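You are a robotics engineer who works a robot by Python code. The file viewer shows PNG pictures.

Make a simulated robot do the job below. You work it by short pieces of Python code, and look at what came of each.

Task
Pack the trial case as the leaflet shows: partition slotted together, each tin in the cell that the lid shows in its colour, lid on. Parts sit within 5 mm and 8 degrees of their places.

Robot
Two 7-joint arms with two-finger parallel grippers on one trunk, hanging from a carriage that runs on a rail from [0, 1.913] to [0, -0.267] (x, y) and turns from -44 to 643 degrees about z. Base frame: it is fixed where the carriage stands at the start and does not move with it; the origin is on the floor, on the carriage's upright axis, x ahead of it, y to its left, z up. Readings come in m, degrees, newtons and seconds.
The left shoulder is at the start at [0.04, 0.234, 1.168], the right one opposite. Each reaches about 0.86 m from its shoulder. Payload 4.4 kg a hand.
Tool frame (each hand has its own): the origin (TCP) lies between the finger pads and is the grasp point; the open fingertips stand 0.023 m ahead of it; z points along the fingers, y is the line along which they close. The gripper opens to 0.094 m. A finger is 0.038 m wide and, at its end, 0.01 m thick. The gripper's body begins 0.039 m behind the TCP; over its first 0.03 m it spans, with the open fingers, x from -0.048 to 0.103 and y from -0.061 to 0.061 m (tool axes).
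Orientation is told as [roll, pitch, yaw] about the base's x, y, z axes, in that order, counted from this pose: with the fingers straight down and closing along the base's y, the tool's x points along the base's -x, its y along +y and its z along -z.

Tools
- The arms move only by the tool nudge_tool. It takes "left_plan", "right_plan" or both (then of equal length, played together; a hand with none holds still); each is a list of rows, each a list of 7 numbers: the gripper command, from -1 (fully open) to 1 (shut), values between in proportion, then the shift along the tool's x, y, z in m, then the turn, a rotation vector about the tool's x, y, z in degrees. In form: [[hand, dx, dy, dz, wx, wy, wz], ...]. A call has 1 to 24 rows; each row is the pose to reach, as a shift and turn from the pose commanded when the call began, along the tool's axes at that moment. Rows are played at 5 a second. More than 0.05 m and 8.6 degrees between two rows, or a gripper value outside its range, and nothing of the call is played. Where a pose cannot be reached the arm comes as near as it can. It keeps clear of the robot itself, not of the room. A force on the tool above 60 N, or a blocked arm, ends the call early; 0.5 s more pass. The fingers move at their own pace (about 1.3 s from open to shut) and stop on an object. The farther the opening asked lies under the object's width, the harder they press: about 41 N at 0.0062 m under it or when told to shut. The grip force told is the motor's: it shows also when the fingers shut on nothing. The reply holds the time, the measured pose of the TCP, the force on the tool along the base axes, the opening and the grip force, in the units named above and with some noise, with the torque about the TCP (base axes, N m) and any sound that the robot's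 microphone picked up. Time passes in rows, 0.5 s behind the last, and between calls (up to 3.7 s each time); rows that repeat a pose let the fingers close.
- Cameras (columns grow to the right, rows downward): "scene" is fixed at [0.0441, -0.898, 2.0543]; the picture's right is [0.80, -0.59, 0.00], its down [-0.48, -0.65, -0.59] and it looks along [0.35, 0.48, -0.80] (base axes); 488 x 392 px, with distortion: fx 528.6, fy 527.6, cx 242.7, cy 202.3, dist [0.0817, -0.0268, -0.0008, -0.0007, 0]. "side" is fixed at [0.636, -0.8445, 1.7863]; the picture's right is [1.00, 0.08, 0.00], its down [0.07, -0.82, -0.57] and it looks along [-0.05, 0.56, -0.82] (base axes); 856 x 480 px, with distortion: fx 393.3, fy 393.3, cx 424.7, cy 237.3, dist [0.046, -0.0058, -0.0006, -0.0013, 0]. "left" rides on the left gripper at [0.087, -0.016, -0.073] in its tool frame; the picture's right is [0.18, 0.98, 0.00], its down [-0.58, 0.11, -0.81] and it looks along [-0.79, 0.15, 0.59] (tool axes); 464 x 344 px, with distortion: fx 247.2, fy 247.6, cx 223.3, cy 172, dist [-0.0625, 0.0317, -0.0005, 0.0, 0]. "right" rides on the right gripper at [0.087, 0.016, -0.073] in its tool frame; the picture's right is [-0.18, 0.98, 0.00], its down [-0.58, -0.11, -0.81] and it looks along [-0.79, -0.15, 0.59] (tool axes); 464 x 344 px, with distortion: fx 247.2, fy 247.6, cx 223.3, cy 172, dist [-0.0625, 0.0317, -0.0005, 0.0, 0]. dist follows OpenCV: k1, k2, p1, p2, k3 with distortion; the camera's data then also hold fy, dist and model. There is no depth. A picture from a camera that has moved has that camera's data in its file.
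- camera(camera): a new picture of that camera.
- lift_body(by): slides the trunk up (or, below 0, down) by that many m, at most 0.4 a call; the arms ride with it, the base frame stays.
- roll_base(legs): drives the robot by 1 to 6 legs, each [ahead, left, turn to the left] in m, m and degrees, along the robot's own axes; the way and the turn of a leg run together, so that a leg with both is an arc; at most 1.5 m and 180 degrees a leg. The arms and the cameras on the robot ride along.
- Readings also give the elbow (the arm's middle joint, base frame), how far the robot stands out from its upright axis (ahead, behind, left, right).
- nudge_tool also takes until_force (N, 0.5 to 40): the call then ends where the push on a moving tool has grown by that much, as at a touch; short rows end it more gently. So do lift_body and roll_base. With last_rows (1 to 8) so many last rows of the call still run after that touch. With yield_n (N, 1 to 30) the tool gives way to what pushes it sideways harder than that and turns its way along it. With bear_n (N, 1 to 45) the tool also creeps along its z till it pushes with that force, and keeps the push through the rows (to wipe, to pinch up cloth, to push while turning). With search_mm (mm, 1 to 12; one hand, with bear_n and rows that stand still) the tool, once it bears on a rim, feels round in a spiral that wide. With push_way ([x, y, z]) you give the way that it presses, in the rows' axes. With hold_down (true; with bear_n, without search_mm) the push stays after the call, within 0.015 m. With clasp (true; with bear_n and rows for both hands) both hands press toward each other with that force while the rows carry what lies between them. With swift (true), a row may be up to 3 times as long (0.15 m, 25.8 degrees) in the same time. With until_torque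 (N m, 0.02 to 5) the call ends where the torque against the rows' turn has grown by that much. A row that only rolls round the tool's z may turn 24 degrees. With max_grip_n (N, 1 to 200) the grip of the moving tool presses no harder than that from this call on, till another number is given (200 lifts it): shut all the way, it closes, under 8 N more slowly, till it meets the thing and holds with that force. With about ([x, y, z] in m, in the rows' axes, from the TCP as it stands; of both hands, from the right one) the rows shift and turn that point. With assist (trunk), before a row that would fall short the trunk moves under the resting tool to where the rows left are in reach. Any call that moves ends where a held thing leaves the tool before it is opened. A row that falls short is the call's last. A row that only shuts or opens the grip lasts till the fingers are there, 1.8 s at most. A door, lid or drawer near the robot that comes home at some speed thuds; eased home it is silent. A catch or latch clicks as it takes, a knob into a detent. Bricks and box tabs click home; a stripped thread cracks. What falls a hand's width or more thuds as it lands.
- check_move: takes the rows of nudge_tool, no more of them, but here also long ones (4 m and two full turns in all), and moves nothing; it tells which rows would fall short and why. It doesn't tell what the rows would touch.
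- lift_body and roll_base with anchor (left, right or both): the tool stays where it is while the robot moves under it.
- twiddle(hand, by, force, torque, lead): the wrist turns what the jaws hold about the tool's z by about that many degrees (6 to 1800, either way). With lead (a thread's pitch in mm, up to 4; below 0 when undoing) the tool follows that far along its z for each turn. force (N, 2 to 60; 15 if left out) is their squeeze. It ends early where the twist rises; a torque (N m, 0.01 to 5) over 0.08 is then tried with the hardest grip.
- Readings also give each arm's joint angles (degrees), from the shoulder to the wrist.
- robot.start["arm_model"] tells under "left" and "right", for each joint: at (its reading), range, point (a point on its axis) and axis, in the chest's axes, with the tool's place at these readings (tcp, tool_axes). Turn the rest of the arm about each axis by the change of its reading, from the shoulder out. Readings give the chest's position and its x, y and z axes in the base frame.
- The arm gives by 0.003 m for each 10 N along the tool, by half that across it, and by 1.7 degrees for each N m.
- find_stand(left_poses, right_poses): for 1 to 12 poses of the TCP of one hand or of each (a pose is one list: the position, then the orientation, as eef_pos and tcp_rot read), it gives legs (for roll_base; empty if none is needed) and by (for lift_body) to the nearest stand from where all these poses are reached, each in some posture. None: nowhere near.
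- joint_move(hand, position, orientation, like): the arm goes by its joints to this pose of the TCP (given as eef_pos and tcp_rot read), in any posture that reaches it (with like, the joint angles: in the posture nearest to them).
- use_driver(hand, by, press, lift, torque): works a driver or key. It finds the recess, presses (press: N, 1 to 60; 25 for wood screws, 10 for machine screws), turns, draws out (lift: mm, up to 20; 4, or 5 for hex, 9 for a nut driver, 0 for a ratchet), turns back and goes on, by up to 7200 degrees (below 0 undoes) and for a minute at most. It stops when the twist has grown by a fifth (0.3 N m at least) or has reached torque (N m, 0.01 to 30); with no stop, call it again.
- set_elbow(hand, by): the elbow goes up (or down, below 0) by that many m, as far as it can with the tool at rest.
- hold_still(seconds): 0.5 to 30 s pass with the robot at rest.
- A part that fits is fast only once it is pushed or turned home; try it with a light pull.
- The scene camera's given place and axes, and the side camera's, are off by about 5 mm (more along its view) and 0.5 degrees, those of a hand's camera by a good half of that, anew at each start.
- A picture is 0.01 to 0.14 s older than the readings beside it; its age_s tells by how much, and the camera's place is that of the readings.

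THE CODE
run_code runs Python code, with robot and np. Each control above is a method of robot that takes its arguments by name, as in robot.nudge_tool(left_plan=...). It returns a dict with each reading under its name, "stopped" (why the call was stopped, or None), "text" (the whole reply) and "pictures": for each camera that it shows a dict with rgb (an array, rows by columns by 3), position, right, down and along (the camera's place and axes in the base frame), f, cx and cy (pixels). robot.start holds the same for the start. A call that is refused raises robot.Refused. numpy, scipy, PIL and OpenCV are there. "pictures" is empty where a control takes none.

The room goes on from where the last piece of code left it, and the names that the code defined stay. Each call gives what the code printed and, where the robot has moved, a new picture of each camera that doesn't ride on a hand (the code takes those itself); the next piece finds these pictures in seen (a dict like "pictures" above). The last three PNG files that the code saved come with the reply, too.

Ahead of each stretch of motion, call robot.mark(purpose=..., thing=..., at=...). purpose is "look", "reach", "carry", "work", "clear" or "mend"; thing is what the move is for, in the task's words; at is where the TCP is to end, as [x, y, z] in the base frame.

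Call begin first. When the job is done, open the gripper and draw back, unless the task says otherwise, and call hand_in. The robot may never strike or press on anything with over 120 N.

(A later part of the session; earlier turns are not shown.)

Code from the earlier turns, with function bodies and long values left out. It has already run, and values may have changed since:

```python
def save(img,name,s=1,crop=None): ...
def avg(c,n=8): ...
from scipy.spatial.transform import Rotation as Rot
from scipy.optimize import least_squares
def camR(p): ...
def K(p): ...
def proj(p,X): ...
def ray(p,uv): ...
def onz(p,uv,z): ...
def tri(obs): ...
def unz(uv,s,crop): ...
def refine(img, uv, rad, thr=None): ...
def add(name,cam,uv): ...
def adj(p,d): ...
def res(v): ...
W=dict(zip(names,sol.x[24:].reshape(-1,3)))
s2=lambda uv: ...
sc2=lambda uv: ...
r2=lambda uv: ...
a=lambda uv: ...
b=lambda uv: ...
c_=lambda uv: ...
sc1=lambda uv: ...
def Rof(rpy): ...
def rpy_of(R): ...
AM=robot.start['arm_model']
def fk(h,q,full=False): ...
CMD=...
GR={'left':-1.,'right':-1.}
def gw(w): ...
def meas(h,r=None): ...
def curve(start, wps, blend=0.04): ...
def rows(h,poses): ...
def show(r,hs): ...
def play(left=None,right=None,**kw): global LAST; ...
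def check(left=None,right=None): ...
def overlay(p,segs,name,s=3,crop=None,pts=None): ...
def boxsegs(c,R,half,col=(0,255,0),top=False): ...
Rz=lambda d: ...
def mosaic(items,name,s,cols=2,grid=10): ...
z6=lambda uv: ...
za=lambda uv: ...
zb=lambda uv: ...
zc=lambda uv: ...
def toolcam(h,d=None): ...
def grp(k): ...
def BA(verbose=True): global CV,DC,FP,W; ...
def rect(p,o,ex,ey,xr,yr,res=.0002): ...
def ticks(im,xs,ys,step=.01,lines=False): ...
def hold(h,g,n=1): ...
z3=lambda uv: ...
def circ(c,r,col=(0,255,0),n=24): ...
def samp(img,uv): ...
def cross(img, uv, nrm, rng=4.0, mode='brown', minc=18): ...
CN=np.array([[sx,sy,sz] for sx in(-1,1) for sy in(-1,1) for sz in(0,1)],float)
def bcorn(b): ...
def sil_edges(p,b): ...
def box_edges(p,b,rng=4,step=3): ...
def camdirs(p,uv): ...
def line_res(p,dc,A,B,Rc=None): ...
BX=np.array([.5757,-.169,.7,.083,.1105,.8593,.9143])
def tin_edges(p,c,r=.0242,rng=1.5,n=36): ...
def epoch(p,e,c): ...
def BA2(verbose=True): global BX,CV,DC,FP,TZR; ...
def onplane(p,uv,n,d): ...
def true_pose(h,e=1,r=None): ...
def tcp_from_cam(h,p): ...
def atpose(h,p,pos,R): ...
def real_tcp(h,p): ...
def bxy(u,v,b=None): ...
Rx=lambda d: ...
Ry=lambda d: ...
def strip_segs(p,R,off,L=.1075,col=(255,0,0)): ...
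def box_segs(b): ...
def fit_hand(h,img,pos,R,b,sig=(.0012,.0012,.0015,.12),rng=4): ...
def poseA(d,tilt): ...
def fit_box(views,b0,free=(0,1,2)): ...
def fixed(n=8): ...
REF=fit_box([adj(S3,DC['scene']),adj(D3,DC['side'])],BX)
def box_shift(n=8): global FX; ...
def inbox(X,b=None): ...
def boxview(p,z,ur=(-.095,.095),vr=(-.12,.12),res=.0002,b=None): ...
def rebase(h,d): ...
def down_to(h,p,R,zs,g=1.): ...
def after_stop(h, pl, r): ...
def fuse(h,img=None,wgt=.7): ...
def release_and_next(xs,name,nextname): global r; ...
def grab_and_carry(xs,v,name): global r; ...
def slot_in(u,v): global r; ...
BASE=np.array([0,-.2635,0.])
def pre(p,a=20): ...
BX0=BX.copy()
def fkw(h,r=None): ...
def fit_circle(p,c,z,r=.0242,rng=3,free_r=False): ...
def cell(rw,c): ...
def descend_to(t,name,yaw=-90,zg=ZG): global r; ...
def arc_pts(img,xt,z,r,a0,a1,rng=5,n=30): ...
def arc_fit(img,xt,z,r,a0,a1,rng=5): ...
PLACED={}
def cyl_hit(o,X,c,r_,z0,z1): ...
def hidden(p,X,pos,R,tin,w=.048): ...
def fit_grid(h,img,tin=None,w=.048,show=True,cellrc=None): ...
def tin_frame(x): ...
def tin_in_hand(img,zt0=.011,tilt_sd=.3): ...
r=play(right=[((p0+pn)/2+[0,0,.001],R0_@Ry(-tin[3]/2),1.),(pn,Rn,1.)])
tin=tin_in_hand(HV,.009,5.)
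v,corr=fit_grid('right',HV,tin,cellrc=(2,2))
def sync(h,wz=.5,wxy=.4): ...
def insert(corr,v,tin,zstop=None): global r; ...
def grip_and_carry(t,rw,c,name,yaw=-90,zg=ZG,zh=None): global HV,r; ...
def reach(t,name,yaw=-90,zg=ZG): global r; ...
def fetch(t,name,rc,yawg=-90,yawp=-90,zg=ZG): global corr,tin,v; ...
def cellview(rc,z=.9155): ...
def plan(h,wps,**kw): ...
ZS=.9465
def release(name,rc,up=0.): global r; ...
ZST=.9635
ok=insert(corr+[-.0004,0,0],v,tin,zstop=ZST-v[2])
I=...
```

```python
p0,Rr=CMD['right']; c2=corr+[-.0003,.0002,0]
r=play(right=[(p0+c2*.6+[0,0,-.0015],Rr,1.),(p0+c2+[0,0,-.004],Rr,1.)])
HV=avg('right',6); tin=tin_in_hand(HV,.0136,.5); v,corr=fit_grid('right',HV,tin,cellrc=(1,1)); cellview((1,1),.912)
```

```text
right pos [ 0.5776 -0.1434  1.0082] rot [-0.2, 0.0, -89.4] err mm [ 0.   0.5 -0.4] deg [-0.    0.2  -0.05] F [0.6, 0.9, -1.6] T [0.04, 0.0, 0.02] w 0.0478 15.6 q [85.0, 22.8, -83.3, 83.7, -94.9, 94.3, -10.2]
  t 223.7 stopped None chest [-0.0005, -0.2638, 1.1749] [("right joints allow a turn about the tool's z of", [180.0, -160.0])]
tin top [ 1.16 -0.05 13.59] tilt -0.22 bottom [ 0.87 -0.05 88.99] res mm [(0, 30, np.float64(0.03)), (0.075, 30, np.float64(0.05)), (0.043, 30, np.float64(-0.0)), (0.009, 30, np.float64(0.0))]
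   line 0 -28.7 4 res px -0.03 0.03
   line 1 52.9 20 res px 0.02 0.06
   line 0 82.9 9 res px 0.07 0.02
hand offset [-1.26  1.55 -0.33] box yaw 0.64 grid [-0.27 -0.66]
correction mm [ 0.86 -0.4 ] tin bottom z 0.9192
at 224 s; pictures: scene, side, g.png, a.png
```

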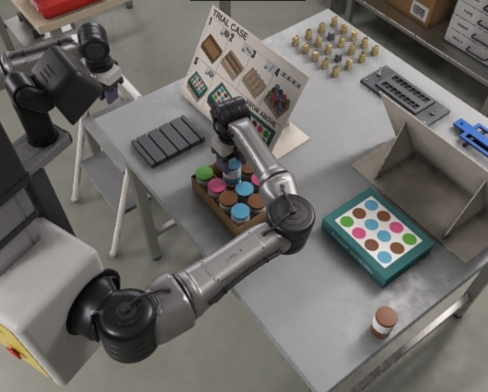

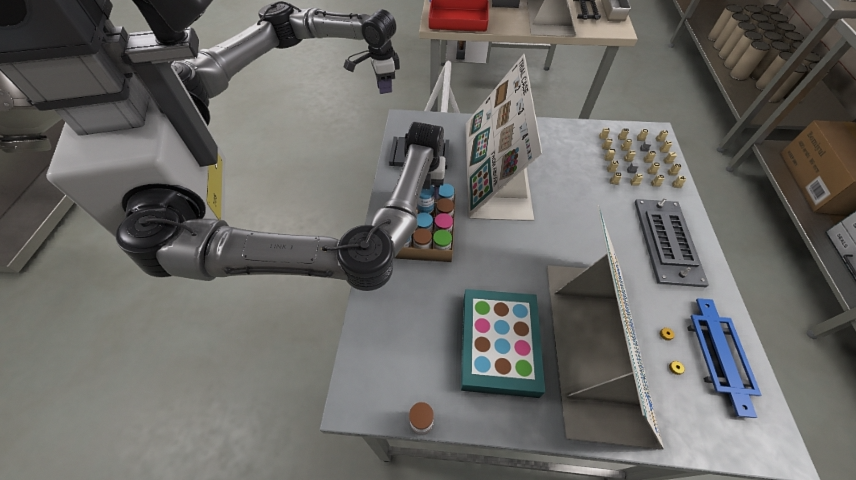

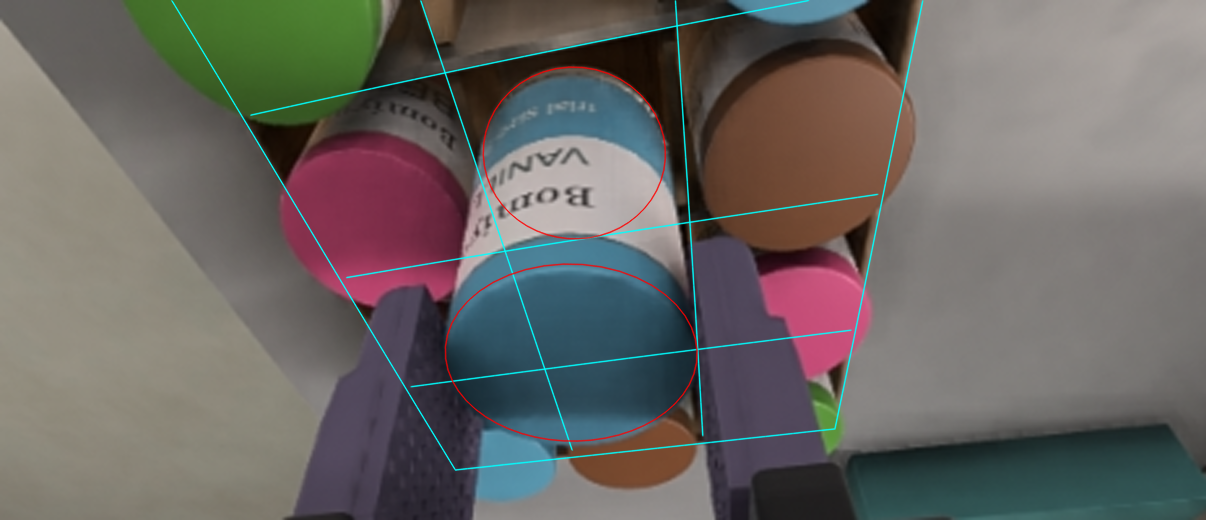

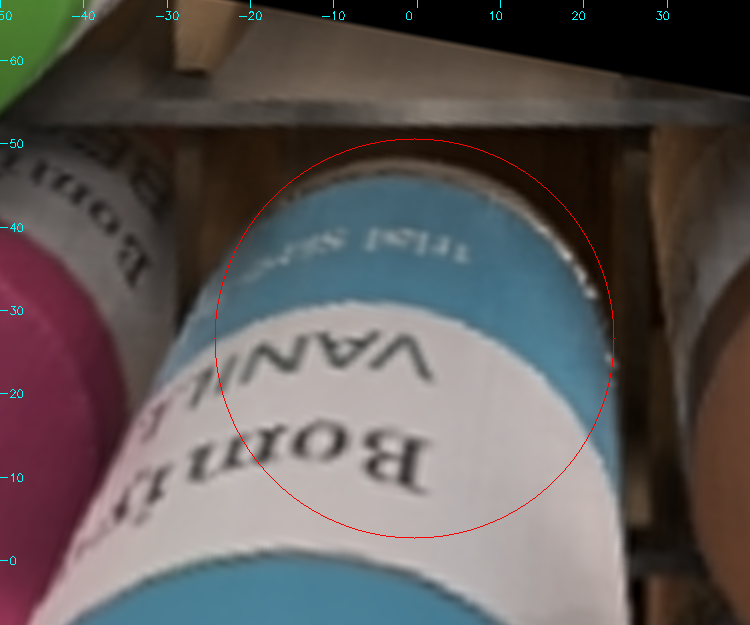

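```python
ok=insert(corr+[-.0004,0,0],v,tin,zstop=ZST-v[2]); print(ok)
if ok:
    release('fourth blue tin',(1,1),.001 if r['stopped'] else 0); 
    I=avg('right',4); save(I,'r.png',2,(0,0,464,220))
    HOFF=np.array([-.0002,.0015,0])
    fetch('N4','fourth brown tin',(0,1),zg=ZS); cellview((0,1),.9155)
```

```text
right pos [ 0.577  -0.1434  0.9649] rot [-0.2, 0.0, -89.4] err mm [-1.1  0.9  1.1] deg [-0.    0.2  -0.05] F [0.0, 0.6, -0.5] T [-0.03, 0.02, -0.01] w 0.0478 15.1 q [81.6, 22.8, -85.0, 82.9, -97.7, 90.7, -10.9]
  t 226.7 stopped None chest [-0.0005, -0.2638, 1.1749] [("right joints allow a turn about the tool's z of", [180.0, -160.0])]
sync right [-0.   0.5  0.3]
floor z expected 0.9513 now 0.964
True
right pos [ 0.5782 -0.1446  0.9637] rot [-0.2, 0.0, -89.4] err mm [ 0.2 -0.5 -0.3] deg [-0.    0.2  -0.05] F [0.6, -0.1, 0.3] T [-0.02, -0.01, -0.02] w 0.056 0.0 q [81.6, 22.8, -85.0, 82.8, -97.7, 90.7, -11.0]
  t 227.5 stopped None chest [-0.0004, -0.2638, 1.1749] [('left_mean force', [0.04, -0.16, -0.12]), ('right_mean force', [-0.05, -0.32, -0.33]), ("right joints allow a turn about the tool's z of", [180.0, -160.0])]
right pos [ 0.6164 -0.6843  0.9466] rot [0.0, 0.0, -90.0] err mm [ 0.  -0.1  0.1] deg [ 0.  0. -0.] F [-0.6, -0.2, -0.6] T [0.03, 0.04, -0.01] w 0.066 0.0 q [73.2, 83.2, -82.0, 88.1, -91.7, 81.3, -65.2]
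  t 232.1 stopped None chest [-0.0, -0.2637, 1.1761] [("right joints allow a turn about the tool's z of", [230.0, -100.0])]
sync right [ 0.3 -0.4 -0.1]
tin top [ 0.65 -1.25 13.88] tilt 0.0 bottom [ 0.65 -1.25 89.28] res mm [(0, 30, np.float64(-0.02)), (0.075, 19, np.float64(-0.14)), (0.043, 30, np.float64(0.04)), (0.009, 30, np.float64(-0.03))]
right pos [ 0.6163 -0.6844  0.9469] rot [0.0, 0.0, -90.0] err mm [-0.2 -0.1  0.5] deg [ 0.  0. -0.] F [-0.6, 0.5, 0.0] T [0.03, 0.02, 0.0] w 0.0482 15.1 q [73.2, 83.3, -81.9, 88.2, -91.7, 81.3, -65.2]
  t 233.7 stopped None chest [-0.0, -0.2637, 1.1761] [('left_mean force', [0.15, 0.03, 0.06]), ('right_mean force', [0.28, 0.16, -0.04]), ("right joints allow a turn about the tool's z of", [230.0, -100.0])]
tin top [ 0.6  -0.15 13.87] tilt 0.05 bottom [ 0.66 -0.15 89.27] res mm [(0, 30, np.float64(-0.0)), (0.075, 18, np.float64(0.01)), (0.043, 30, np.float64(0.01)), (0.009, 30, np.float64(-0.03))]
right pos [ 0.5763 -0.0891  1.0111] rot [0.0, -0.1, -89.6] err mm [-0.6  0.1  0.8] deg [-0.1  -0.   -0.25] F [0.2, 0.1, -0.6] T [0.02, 0.0, -0.03] w 0.0482 14.9 q [86.1, 14.2, -84.1, 74.1, -94.9, 93.9, -11.0]
  t 238.3 stopped None chest [-0.0001, -0.2637, 1.1759] [("right joints allow a turn about the tool's z of", [180.0, -160.0])]
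sync right [-0.9  0.6  0.4]
tin top [ 0.63 -0.17 13.81] tilt 0.08 bottom [ 0.74 -0.17 89.21] res mm [(0, 30, np.float64(-0.03)), (0.075, 28, np.float64(-0.1)), (0.043, 30, np.float64(0.01)), (0.009, 30, np.float64(-0.02))]
   line 0 -82.9 3 res px 0.08 0.04
   line 0 82.9 10 res px -0.01 0.08
hand offset [-0.29 -0.    0.28] box yaw 0.65 grid [-0.2 -0.6]
correction mm [0.47 1.21] tin bottom z 0.9215
at 238 s; pictures: scene, side, r.png, g.png, a.png
```

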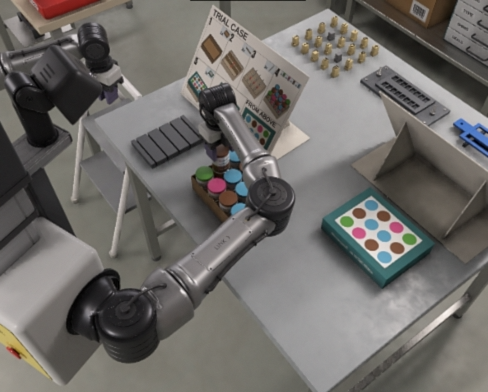

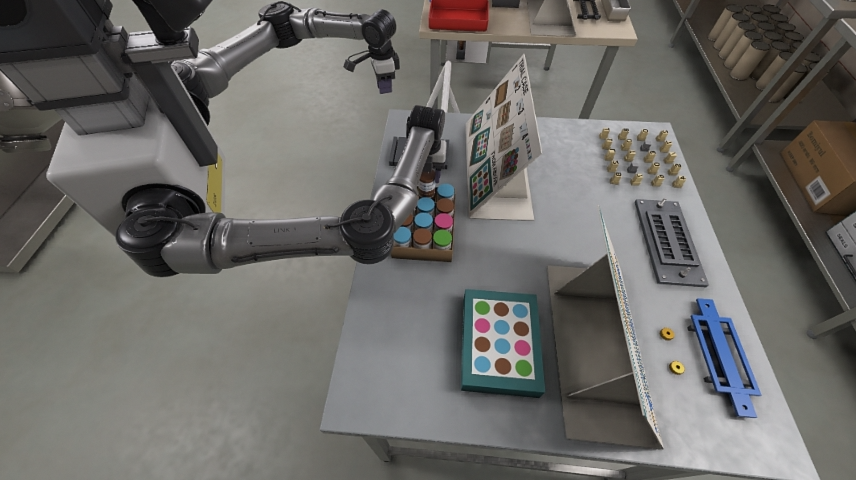

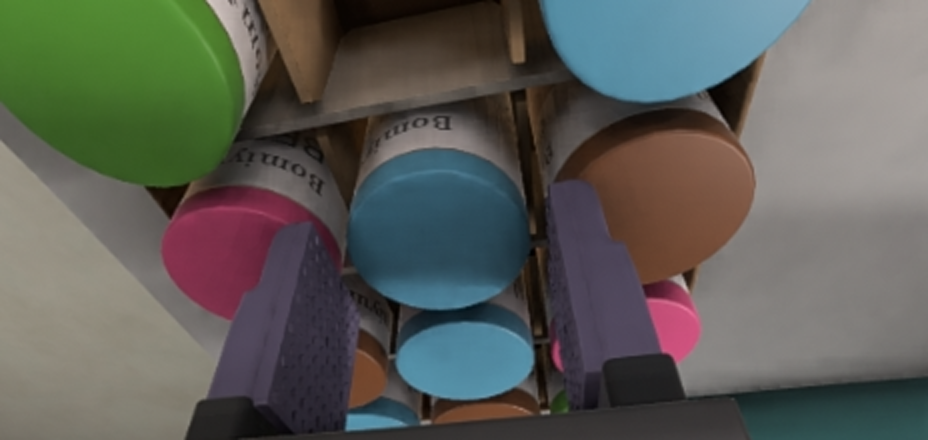

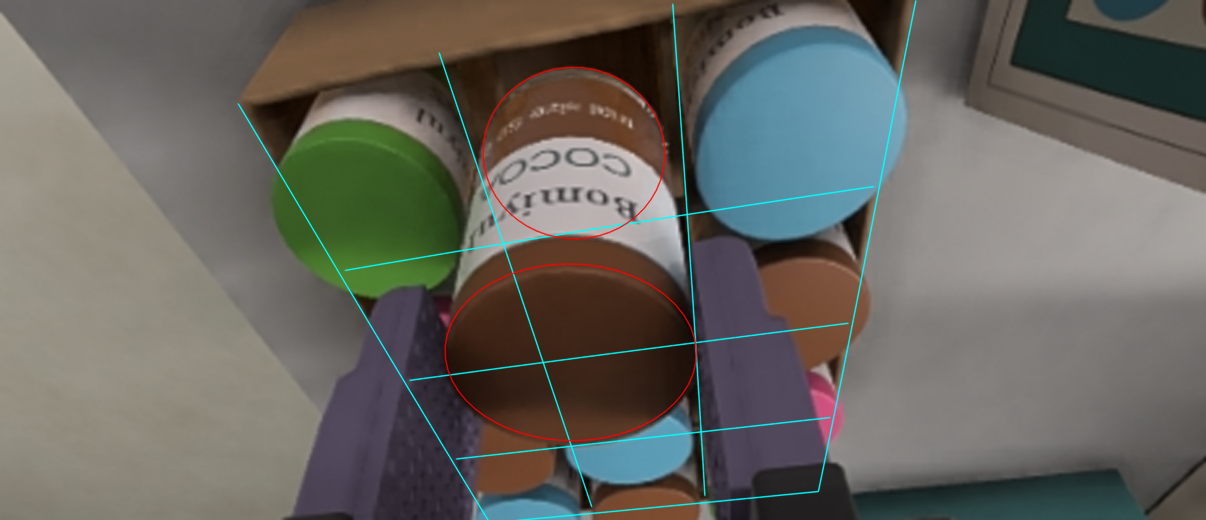

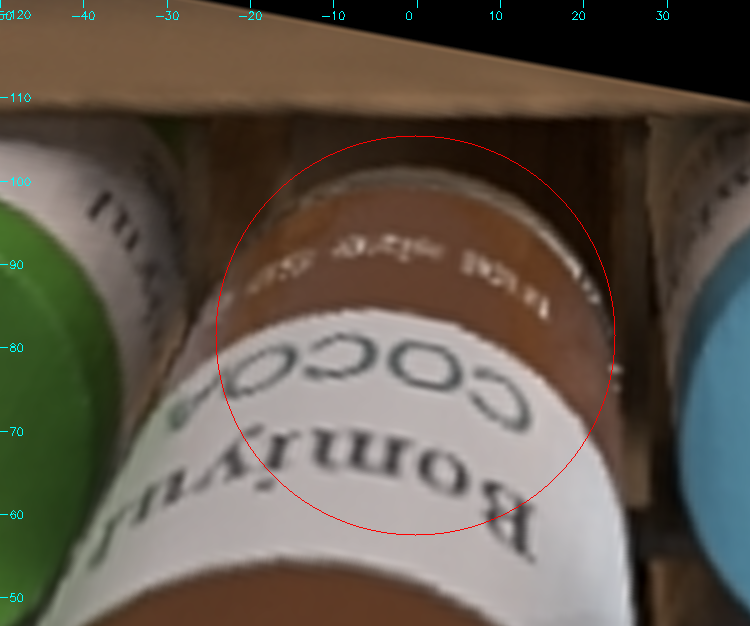

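```python
ok=insert(np.array([0,.0008,0]),v,tin,zstop=ZST-v[2]); print(ok)
if ok:
    release('fourth brown tin',(0,1),.001 if r['stopped'] else 0); 
    I=avg('right',4); save(I,'r.png',2,(0,0,464,220))
FX=fixed(10)
mosaic([(FX[0],(310,175,445,295))],'a.png',9,1)
mosaic([(FX[1],(450,280,555,405))],'b.png',9,1)
```

```text
right pos [ 0.5764 -0.0895  0.9631] rot [0.0, -0.1, -89.6] err mm [-0.2 -1.4 -0.1] deg [-0.1  -0.   -0.25] F [-0.3, 0.0, 0.4] T [0.01, -0.02, -0.03] w 0.0482 15.2 q [82.5, 14.2, -86.0, 73.5, -97.6, 90.2, -11.5]
  t 241.0 stopped None chest [-0.0001, -0.2637, 1.1759] [("right joints allow a turn about the tool's z of", [180.0, -160.0])]
sync right [ 0.2 -1.4  0.1]
floor z expected 0.9509 now 0.9632
True
right pos [ 0.5765 -0.0897  0.9628] rot [0.0, -0.1, -89.6] err mm [-0.1 -1.  -0.4] deg [-0.1  -0.   -0.25] F [0.2, -0.3, 0.0] T [-0.02, 0.01, 0.01] w 0.0579 0.0 q [82.5, 14.2, -86.0, 73.5, -97.6, 90.1, -11.5]
  t 242.1 stopped None chest [-0.0001, -0.2637, 1.1759] [('left_mean force', [-0.09, -0.26, -0.29]), ('right_mean force', [0.03, 0.11, -0.14]), ("right joints allow a turn about the tool's z of", [180.0, -160.0])]
at 242 s; pictures: scene, side, r.png, a.png, b.png
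```

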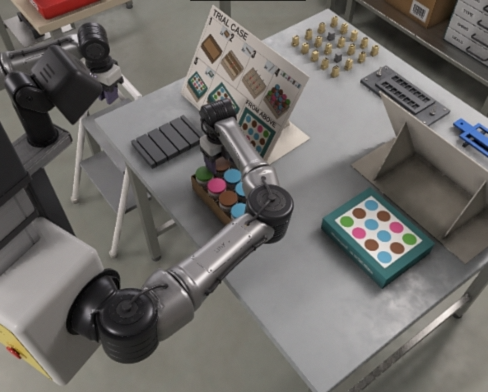

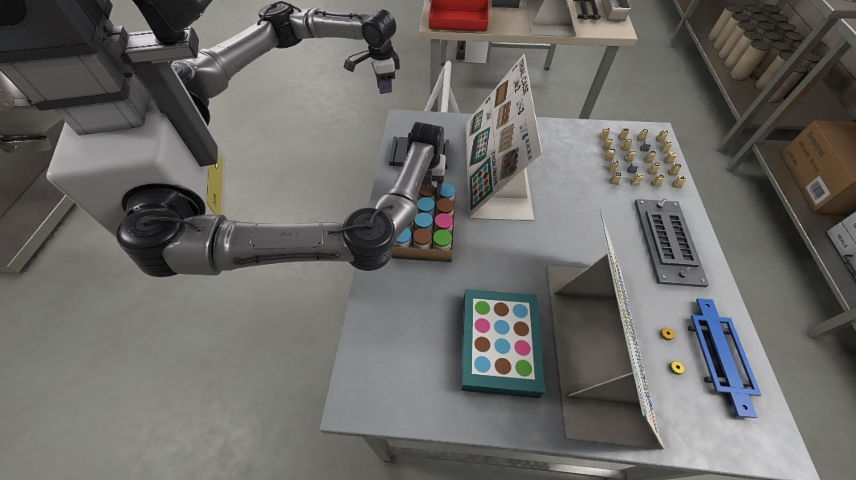

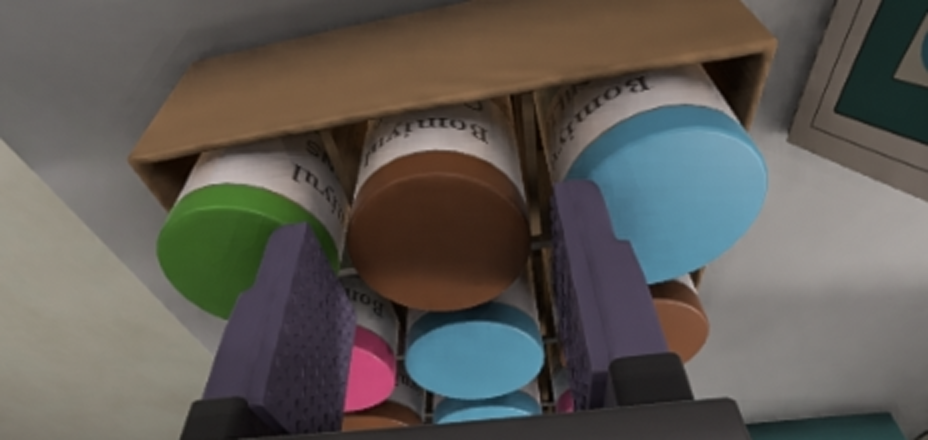

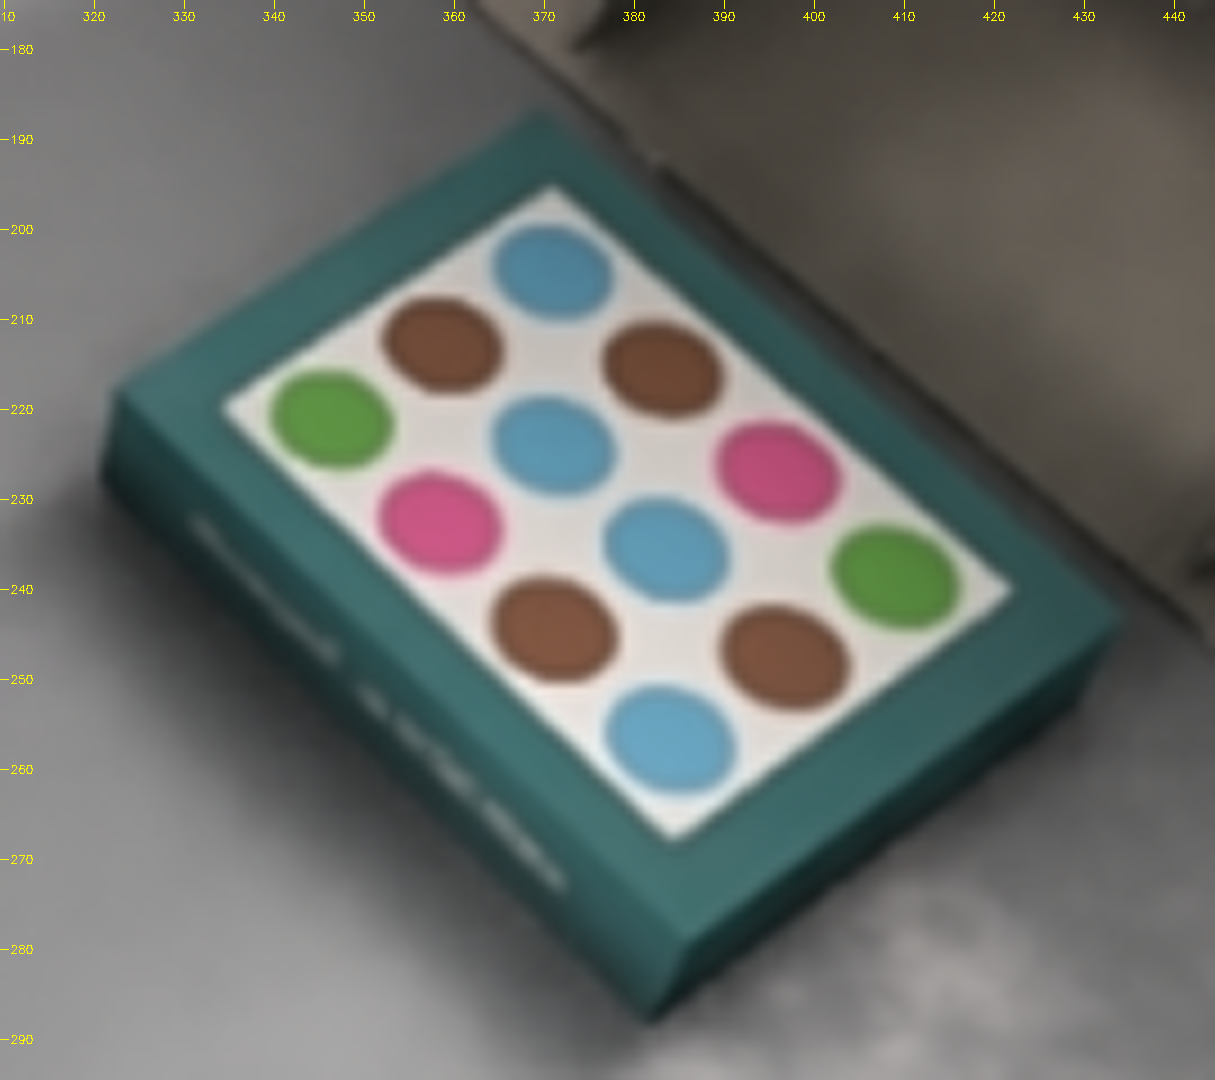

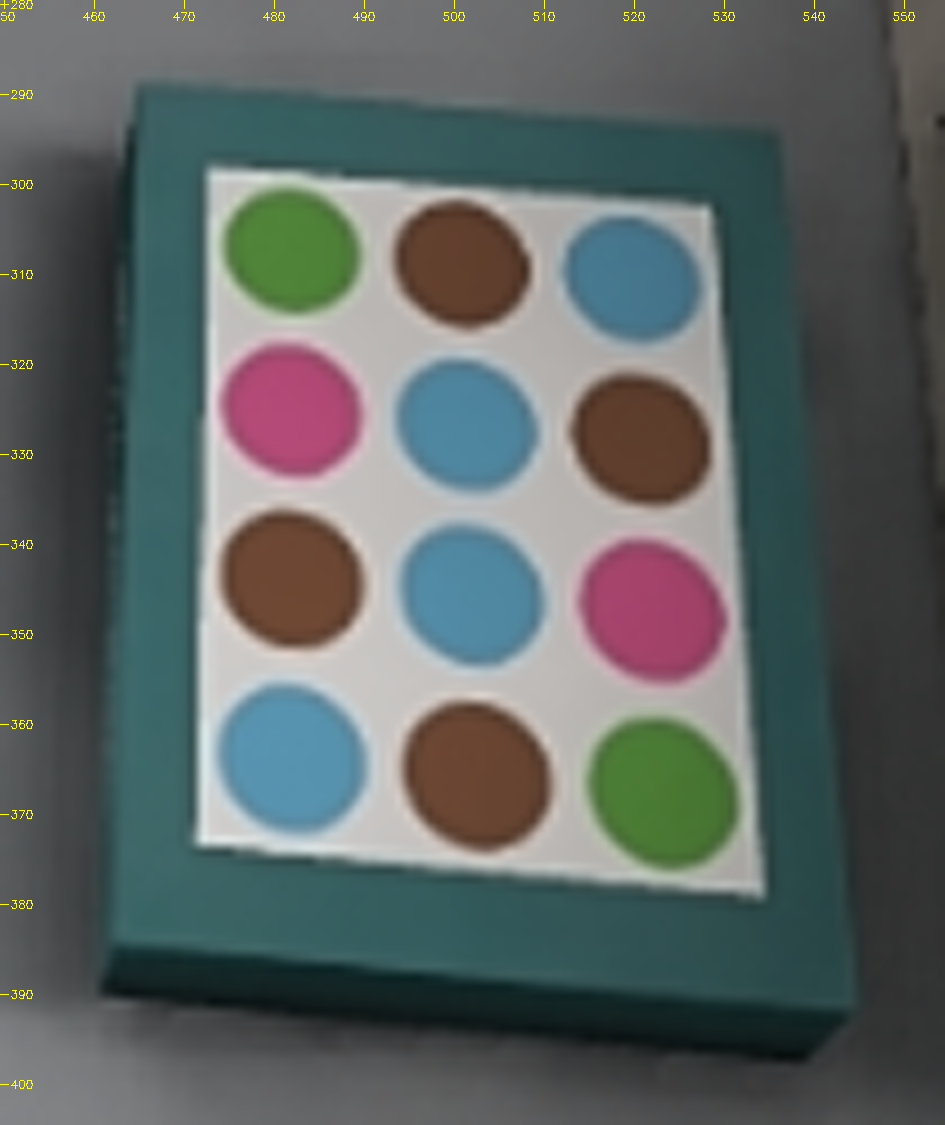

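```python
def lid_dots(p,c,yaw,z,R=None):
    R=Rz(yaw) if R is None else R
    return np.array([[(k%3-1)*.045,(1.5-k//3)*.045,0] for k in range(12)])@R.T+[c[0],c[1],z]
Ld=np.array([W['L%d'%i] for i in range(12)]); LC=Ld.mean(0); print(LC,np.degrees(np.arctan2(*(Ld[2::3]-Ld[0::3]).mean(0)[[1,0]])))
sd=lambda u:unz(u,9,(450,280)); sc_=lambda u:unz(u,9,(310,175))
print(onz(FX[1],[sd(u) for u in [(137,85),(780,131),(855,1012),(110,943)]],LC[2])-LC)
print(onz(FX[0],[sc_(u) for u in [(115,386),(541,106),(1127,620),(690,942)]],LC[2])-LC)
print(tri([(FX[1],sd((101,994))),(FX[0],sc_((652,1027)))]))
def clasp_R(h,th,ph):
    s=1 if h=='left' else -1; th,ph=np.radians([th,ph])
    z=np.array([np.cos(th)*np.sin(ph),-s*np.sin(th),-np.cos(th)*np.cos(ph)]); x=np.array([np.cos(ph),0,np.sin(ph)])
    return np.c_[x,np.cross(z,x),z]
def clasp_pose(h,c,yaw,th,ph,gap=0,dx=-.006,dz=-.018,hy=.1147):
    s=1 if h=='left' else -1; R=clasp_R(h,th,ph); e=np.array([0,s*.009,.022])
    assert (R@e)[1]*s<-.015
    Q=Rz(yaw); return np.array(c)+Q@(np.array([dx,s*(hy+gap),dz])-R@e),Q@R
def ik(h,p,R,head,cz,q0,ez=None):
    Q=Rz(head); pl=Q.T@(p-BASE-[0,0,cz]); Rl=Q.T@R; lim=np.array(AM[h]['range'])
    def res(q):
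        f,T,pts=fk(h,q,True); return np.r_[(f-pl)*1000,Rot.from_matrix(T@Rl.T).as_rotvec(degrees=True)*3,(q[2]+88)*.05]
    s=least_squares(res,np.clip(q0,lim[:,0]+1,lim[:,1]-1),bounds=(lim[:,0],lim[:,1])); f,T,pts=fk(h,s.x,True)
    return s.x,np.linalg.norm(s.fun[:6]),[BASE+Q@x+[0,0,cz] for x in pts]
TGT=np.array([BX[0],BX[1],.940])
for head,cz,ph in [(-2,1.176,40),(-2,1.13,40),(-2,1.10,38)]:
    print('---',head,cz,ph)
    for h,q0 in [('left',[80,10,-88,40,85,-40,-120]),('right',[80,40,-88,40,-90,40,10])]:
        for c in [LC,LC+[0,0,.09],(LC+TGT)/2+[-.03,0,.08],TGT+[0,0,.06],TGT]:
            p,R=clasp_pose(h,c,0,30,ph); q,e,pts=ik(h,p,R,head,cz,q0); q0=q
            print(h,np.round(q),round(e,1),'elbow',np.round(pts[3],3),'wrist',np.round(pts[5],3))
```

```text
[ 0.7856 -0.4977  0.9083] -0.023696972783672405
[[-0.0878  0.1134  0.    ]
 [ 0.0873  0.1148  0.    ]
 [ 0.0867 -0.1144  0.    ]
 [-0.0881 -0.1147  0.    ]]
[[-0.0876  0.1144 -0.    ]
 [ 0.0869  0.1148 -0.    ]
 [ 0.0857 -0.1157 -0.    ]
 [-0.0869 -0.1149 -0.    ]]
(array([ 0.6991, -0.6122,  0.8584]), [array([-0. ,  0.2]), array([-0.1, -0.1])])
--- -2 1.176 40
left [  75.  -10.  -88.   19.   95.  -30. -168.] 0.0 elbow [ 0.395 -0.141  1.084] wrist [ 0.68  -0.283  1.009]
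left [  83.   -3.  -88.   36.   85.  -37. -150.] 0.0 elbow [ 0.416 -0.093  1.129] wrist [ 0.68  -0.283  1.099]
left [  80.   37.  -88.   97.   59.  -43. -118.] 0.0 elbow [0.37  0.156 1.124] wrist [ 0.546 -0.119  1.105]
left [  78.   64.  -88.  114.   69.  -37. -132.] 0.0 elbow [0.25  0.284 1.137] wrist [0.472 0.046 1.101]
left [  71.   62.  -88.  111.   62.  -32. -130.] 0.0 elbow [0.252 0.278 1.109] wrist [0.472 0.046 1.041]
right [ 75.  22. -88.  13. -42.  53. -44.] 0.0 elbow [ 0.376 -0.621  1.087] wrist [ 0.68  -0.712  1.009]
right [ 83.  32. -88.  35. -52.  51. -27.] 0.0 elbow [ 0.356 -0.684  1.135] wrist [ 0.68  -0.712  1.099]
right [  81.   47.  -88.   95. -102.   38.   38.] 0.0 elbow [ 0.299 -0.76   1.132] wrist [ 0.546 -0.548  1.105]
right [  79.   33.  -88.  108. -131.   50.   74.] 0.0 elbow [ 0.351 -0.686  1.112] wrist [ 0.472 -0.383  1.101]
right [  71.   32.  -88.  105. -138.   47.   74.] 0.0 elbow [ 0.342 -0.682  1.069] wrist [ 0.472 -0.383  1.041]
--- -2 1.13 40
left [  79.   -5.  -88.   31.   86.  -34. -155.] 0.0 elbow [ 0.409 -0.107  1.059] wrist [ 0.68  -0.283  1.009]
left [  87.   -2.  -88.   39.   86.  -40. -148.] 0.0 elbow [ 0.419 -0.086  1.109] wrist [ 0.68  -0.283  1.099]
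left [  86.   37.  -88.   98.   64.  -46. -119.] 0.0 elbow [0.372 0.158 1.107] wrist [ 0.546 -0.119  1.105]
left [  84.   64.  -88.  115.   74.  -41. -133.] 0.0 elbow [0.25  0.286 1.112] wrist [0.472 0.046 1.101]
left [  76.   63.  -88.  113.   67.  -36. -131.] 0.0 elbow [0.251 0.283 1.085] wrist [0.472 0.046 1.041]
right [ 79.  30. -88.  29. -49.  50. -33.] 0.0 elbow [ 0.361 -0.668  1.066] wrist [ 0.68  -0.712  1.009]
right [ 87.  34. -88.  37. -55.  53. -22.] 0.0 elbow [ 0.354 -0.692  1.112] wrist [ 0.68  -0.712  1.099]
right [ 86.  47. -88.  96. -98.  41.  38.] 0.0 elbow [ 0.3   -0.762  1.111] wrist [ 0.546 -0.548  1.105]
right [  85.   33.  -88.  110. -126.   51.   74.] 0.0 elbow [ 0.355 -0.688  1.1  ] wrist [ 0.472 -0.383  1.101]
right [  77.   33.  -88.  108. -133.   49.   74.] 0.0 elbow [ 0.349 -0.686  1.055] wrist [ 0.472 -0.383  1.041]
--- -2 1.1 38
left [  82.   -5.  -88.   32.   88.  -38. -154.] 0.0 elbow [ 0.413 -0.104  1.048] wrist [ 0.684 -0.283  1.012]
left [  90.   -3.  -88.   37.   90.  -44. -150.] 0.0 elbow [ 0.419 -0.092  1.098] wrist [ 0.684 -0.283  1.102]
left [  90.   37.  -88.   98.   71.  -48. -121.] 0.0 elbow [0.374 0.157 1.098] wrist [ 0.55  -0.119  1.108]
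left [  89.   64.  -88.  114.   81.  -45. -134.] 0.0 elbow [0.253 0.285 1.098] wrist [0.476 0.046 1.104]
left [  81.   63.  -88.  113.   74.  -40. -133.] 0.0 elbow [0.253 0.283 1.07 ] wrist [0.476 0.046 1.044]
right [ 82.  30. -88.  30. -52.  53. -28.] 0.0 elbow [ 0.363 -0.671  1.053] wrist [ 0.684 -0.712  1.012]
right [ 90.  32. -88.  35. -56.  58. -20.] 0.0 elbow [ 0.358 -0.685  1.099] wrist [ 0.684 -0.712  1.102]
right [ 90.  47. -88.  95. -93.  45.  37.] 0.0 elbow [ 0.302 -0.76   1.099] wrist [ 0.55  -0.548  1.108]
right [  89.   33.  -88.  109. -119.   53.   73.] 0.0 elbow [ 0.357 -0.687  1.095] wrist [ 0.476 -0.383  1.104]
right [  81.   33.  -88.  108. -126.   51.   73.] 0.0 elbow [ 0.354 -0.686  1.05 ] wrist [ 0.476 -0.383  1.044]
at 242 s; pictures: none, as the robot has not moved
```

```python
TH,PH,DX=29,43,-.009
p,R=CMD['right']
sync('left',.8,.8)
robot.mark(purpose='reach',thing='lid',at=clasp_pose('right',LC,0,TH,PH,dx=DX)[0].tolist())
plr=plan('right',[(p+[0,0,.06],R,GR['right']),([.60,-.28,1.08],Rof([0,0,-125]),1.)],blend=.04,w=8.2,ease=(.2,.2))
pll=plan('left',[([.45,.13,1.12],Rof([0,0,-72]),1.)],w=8.3,ease=(.15,.15))
N=max(len(plr),len(pll))
plr=plan('right',[(p+[0,0,.06],R,GR['right']),([.60,-.28,1.08],Rof([0,0,-125]),1.)],blend=.04,w=8.2,ease=(.2,.2),n=N)
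pll=plan('left',[([.45,.13,1.12],Rof([0,0,-72]),1.)],w=8.3,ease=(.15,.15),n=N)
check(left=pll,right=plr)
r=play(left=pll,right=plr,max_grip_n=25)
r=robot.roll_base(legs=[[0,0,-22]]); LAST=r; print(r['robot x, y, heading'],r['chest axes'],r['stopped'])
r=robot.lift_body(by=-.05); LAST=r; print(r['text'])
```

```text
sync left [ 0.7  2.  -0.9]
13 rows: every row is in reach
left pos [0.4501 0.1309 1.1197] rot [-0.1, -0.1, -71.9] err mm [ 0.1  0.9 -0.3] deg [-0.13  0.06  0.1 ] F [0.8, -0.4, -0.1] T [-0.04, -0.01, -0.02] w 0.0001 31.6 q [95.2, 40.3, -80.4, 92.8, 94.9, -102.8, -38.5]
right pos [ 0.6006 -0.279   1.0815] rot [-0.4, -0.2, -125.2] err mm [0.6 1.  1.5] deg [ 0.07  0.44 -0.2 ] F [0.3, 0.3, -0.1] T [-0.05, -0.02, -0.01] w 0.0 31.7 q [90.2, 41.0, -79.3, 93.9, -88.8, 100.8, 18.3]
  t 245.2 stopped None chest [-0.0002, -0.264, 1.1753] [("left joints allow a turn about the tool's z of", [130.0, -210.0]), ("right joints allow a turn about the tool's z of", [150.0, -190.0])]
[0.0, -0.2633, -2.1] [[0.9994, -0.0345, 0.0], [0.0345, 0.9994, 0.0001], [0.0, -0.0001, 1.0]] None
time_s: 248.0
left_eef_pos: [0.5649, -0.0663, 1.0716]
left_tcp_rot: [-0.2, 0.0, -93.8]
left_wrist_force: [0.0, 0.6, 0.1]
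left_torque: [-0.01, 0.01, -0.01]
left_grip_width: 0.0001
left_grasp_force: 31.6
left_joint angles: [94.9, 40.4, -80.2, 93.0, 94.7, -102.8, -38.3]
left_elbow: [0.3597, 0.1775, 1.1583]
right_eef_pos: [0.5513, -0.5015, 1.0324]
right_tcp_rot: [-0.3, 0.0, -147.1]
right_wrist_force: [-0.2, 0.8, 0.0]
right_torque: [-0.01, 0.02, 0.02]
right_grip_width: 0.0
right_grasp_force: 31.6
right_joint angles: [89.8, 40.9, -79.1, 93.9, -89.1, 100.8, 18.3]
right_elbow: [0.3272, -0.7334, 1.1323]
trunk travel left (down, up): [-0.582, 0.188]
robot x, y, heading: [0.0, -0.2633, -2.1]
stands out: [0.669, 0.094, 0.529, 0.532]
chest position: [-0.0011, -0.2632, 1.1271]
chest axes: [[0.9994, -0.0349, 0.0001], [0.0349, 0.9994, 0.0], [-0.0001, 0.0, 1.0]]
at 248 s; pictures: scene, side
```

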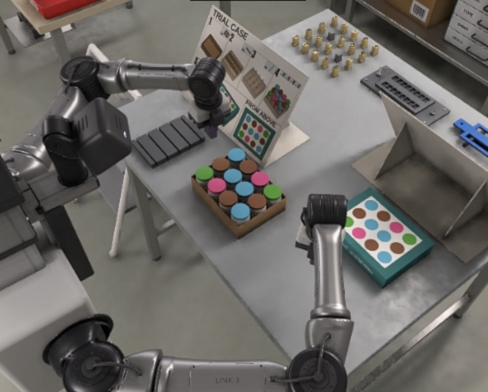

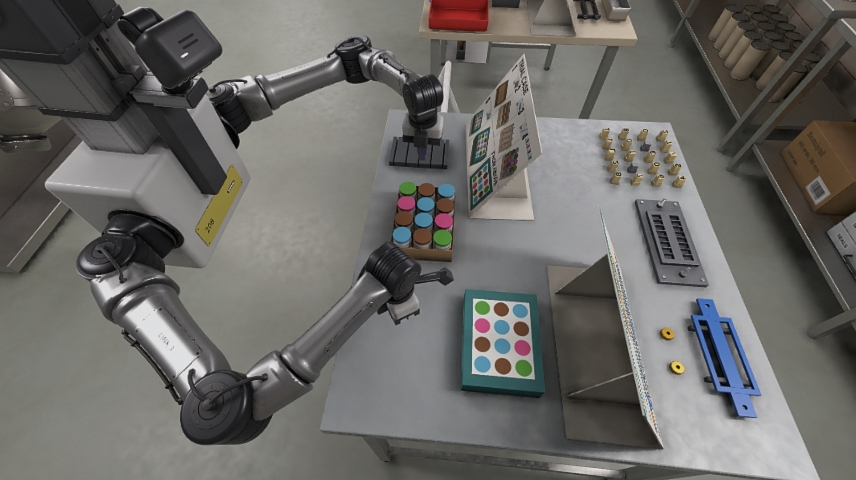

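```python
HEAD=-2.0
for h in CMD:
    CMD[h]=[BASE+Rz(HEAD-19.95)@(CMD[h][0]-BASE)+[0,0,-.0485],Rz(HEAD-19.95)@CMD[h][1]]
    print(h,CMD[h][0],fkw(h)[0],LAST[h+'_eef_pos'],rpy_of(CMD[h][1]),rpy_of(fkw(h)[1])); sync(h,.8,.8)
FXP=fixed(14)
for nm,p in zip(['scene','side'],FXP):
    print(nm,[(''.join('-0+'[int(x)+1] for x in CN[i]),''.join('-0+'[int(x)+1] for x in CN[j]),len(e),round(float(np.median(line_res(p,camdirs(p,e),bcorn(BX)[i],bcorn(BX)[j]))),2)) for i,j,e in box_edges(p,BX)])
print(fit_box(FXP,BX)[:3]-REF[:3]+BX0[:3],BX[:3])
sg=box_segs(BX)
for rc in PLACED: sg+=circ(cell(*rc)+[0,0,.938],.024,(255,255,255))
overlay(FXP[0],sg,'a.png',9,(180,135,295,245)); overlay(FXP[1],sg,'b.png',10,(380,170,470,270))
def hand_pts():
    g=lambda xs,ys,zs:np.array([[x,y,z] for x in xs for y in ys for z in zs])
    return np.vstack([g([-.019,0,.019],[-.01,.01],[.023,0]),g([-.032,0,.032],[-.05,0,.05],[-.039,-.07,-.11]),g([-.05],[-.016,.016],[-.045,-.08,-.12]),g([.075,.115],[-.035,.035],[-.055,-.1]),g([-.045,0,.045],[-.055,0,.055],[-.13,-.165,-.2])])
HP=hand_pts()
def sdf_box(X,c,half,yaw=0):
    q=abs((X-c)@Rz(yaw))-half; return np.linalg.norm(np.clip(q,0,None),axis=1)+np.minimum(q.max(1),0)
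la,lb,lc_=np.array([.706,-.123,.862]),np.array([.685,.289,.862]),np.array([.856,-.114,1.122])
LF=np.array([la+(lb-la)*s+(lc_-la)*t for s in np.linspace(0,1,42) for t in np.linspace(0,1,31)])
from scipy.spatial import cKDTree; LFT=cKDTree(LF)
def clear(pl,lid=None):
    out=[]
    for p,R,g in pl:
        X=p+HP@R.T; out.append([X[:,2].min()-.8595,LFT.query(X)[0].min(),sdf_box(X,np.array([BX[0],BX[1],.899]),[.083,.11,.039],BX[2]).min(),sdf_box(X,LC-[0,0,.024],[.0875,.1147,.024]).min(),sdf_box(X[12:],LC-[0,0,.024],[.0875,.1147,.024]).min()])
    print('min clearance mm table, leaflet, case, lid, lid(no fingers)',np.round(np.min(out,0)*1000))
def two(wl,wr,**kw):
    N=max(len(plan('left',wl,**kw)),len(plan('right',wr,**kw))); return plan('left',wl,n=N,**kw),plan('right',wr,n=N,**kw)
WP={}
for h in CMD:
    p,R=clasp_pose(h,LC,0,TH,PH,.012,DX); p1,_=clasp_pose(h,LC+[-.02,0,.07],0,TH,PH,.03,DX); WP[h]=[(p1,R,1.),(p,R,1.)]
pll,plr=two(WP['left'],WP['right'],w=7.8,ease=(.2,.35),blend=.035)
clear(pll);clear(plr);check(left=pll,right=plr)
for h,pl in (('left',pll),('right',plr)):
    q=np.array(LAST[h+'_joint angles'])
    for p,R,g in pl[::3]+[pl[-1]]:
        q,e,pts=ik(h,p,R,HEAD,1.127,q); print(h,np.round(q),round(e,1),np.round(pts[5],3))
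```

```text
left [ 0.5645 -0.0667  1.0715] [ 0.5643 -0.0656  1.0706] [0.5649, -0.0663, 1.0716] [  0.     0.   -93.95] [ -0.1848  -0.0683 -93.7617]
sync left [-0.1  1.  -0.4]
right [ 0.5503 -0.5031  1.0315] [ 0.5517 -0.5021  1.031 ] [0.5513, -0.5015, 1.0324] [   0.      0.   -146.95] [  -0.2743   -0.1454 -147.2114]
sync right [1.3 1.1 0.2]
scene [('-+0', '--0', 21, -0.16), ('-++', '-+0', 4, -0.18), ('+-0', '--0', 17, 0.63), ('+-+', '+-0', 4, 0.12), ('+++', '-++', 5, 2.33), ('+++', '+-+', 4, -1.75)]
side [('-++', '--+', 4, -0.44), ('+-0', '--0', 14, 0.21), ('+-+', '+-0', 4, -0.01), ('+++', '-++', 6, 2.32), ('+++', '+-+', 5, 0.6)]
[ 0.5784 -0.1671  0.3746] [ 0.5777 -0.1684  0.65  ]
min clearance mm table, leaflet, case, lid, lid(no fingers) [10. 89.  3. 11. 15.]
min clearance mm table, leaflet, case, lid, lid(no fingers) [ 10. 346. 204.  11.  15.]
21 rows: every row is in reach
left [100.  40. -88.  93.  97. -97. -41.] 0.0 [ 0.565 -0.073  1.231]
left [ 98.  35. -88.  92.  88. -92. -51.] 0.0 [ 0.569 -0.114  1.213]
left [ 95.  29. -88.  88.  77. -82. -67.] 0.0 [ 0.576 -0.162  1.183]
left [ 91.  23. -88.  82.  67. -69. -84.] 0.0 [ 0.591 -0.2    1.148]
left [  87.   16.  -88.   72.   63.  -54. -106.] 0.0 [ 0.617 -0.231  1.109]
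left [  84.   10.  -88.   61.   68.  -40. -131.] 0.0 [ 0.643 -0.246  1.075]
left [  80.    2.  -88.   46.   73.  -34. -141.] 0.0 [ 0.665 -0.269  1.022]
left [  78.   -0.  -88.   40.   75.  -32. -145.] 0.0 [ 0.67  -0.274  1.005]
right [ 96.  42. -88.  93. -85.  94.  17.] 0.0 [ 0.554 -0.51   1.192]
right [ 94.  45. -88.  89. -86.  85.  13.] 0.0 [ 0.571 -0.553  1.18 ]
right [ 92.  47. -88.  81. -84.  72.   7.] 0.0 [ 0.593 -0.613  1.156]
right [ 89.  47. -88.  70. -78.  60.  -1.] 0.0 [ 0.616 -0.669  1.126]
right [ 86.  44. -88.  57. -64.  49. -14.] 0.0 [ 0.638 -0.719  1.09 ]
right [ 82.  39. -88.  44. -54.  46. -26.] 0.0 [ 0.657 -0.732  1.048]
right [ 79.  35. -88.  37. -50.  46. -31.] 0.0 [ 0.667 -0.724  1.014]
right [ 79.  33. -88.  35. -49.  46. -33.] 0.0 [ 0.67  -0.722  1.005]
at 248 s; pictures: scene, side, a.png, b.png
```

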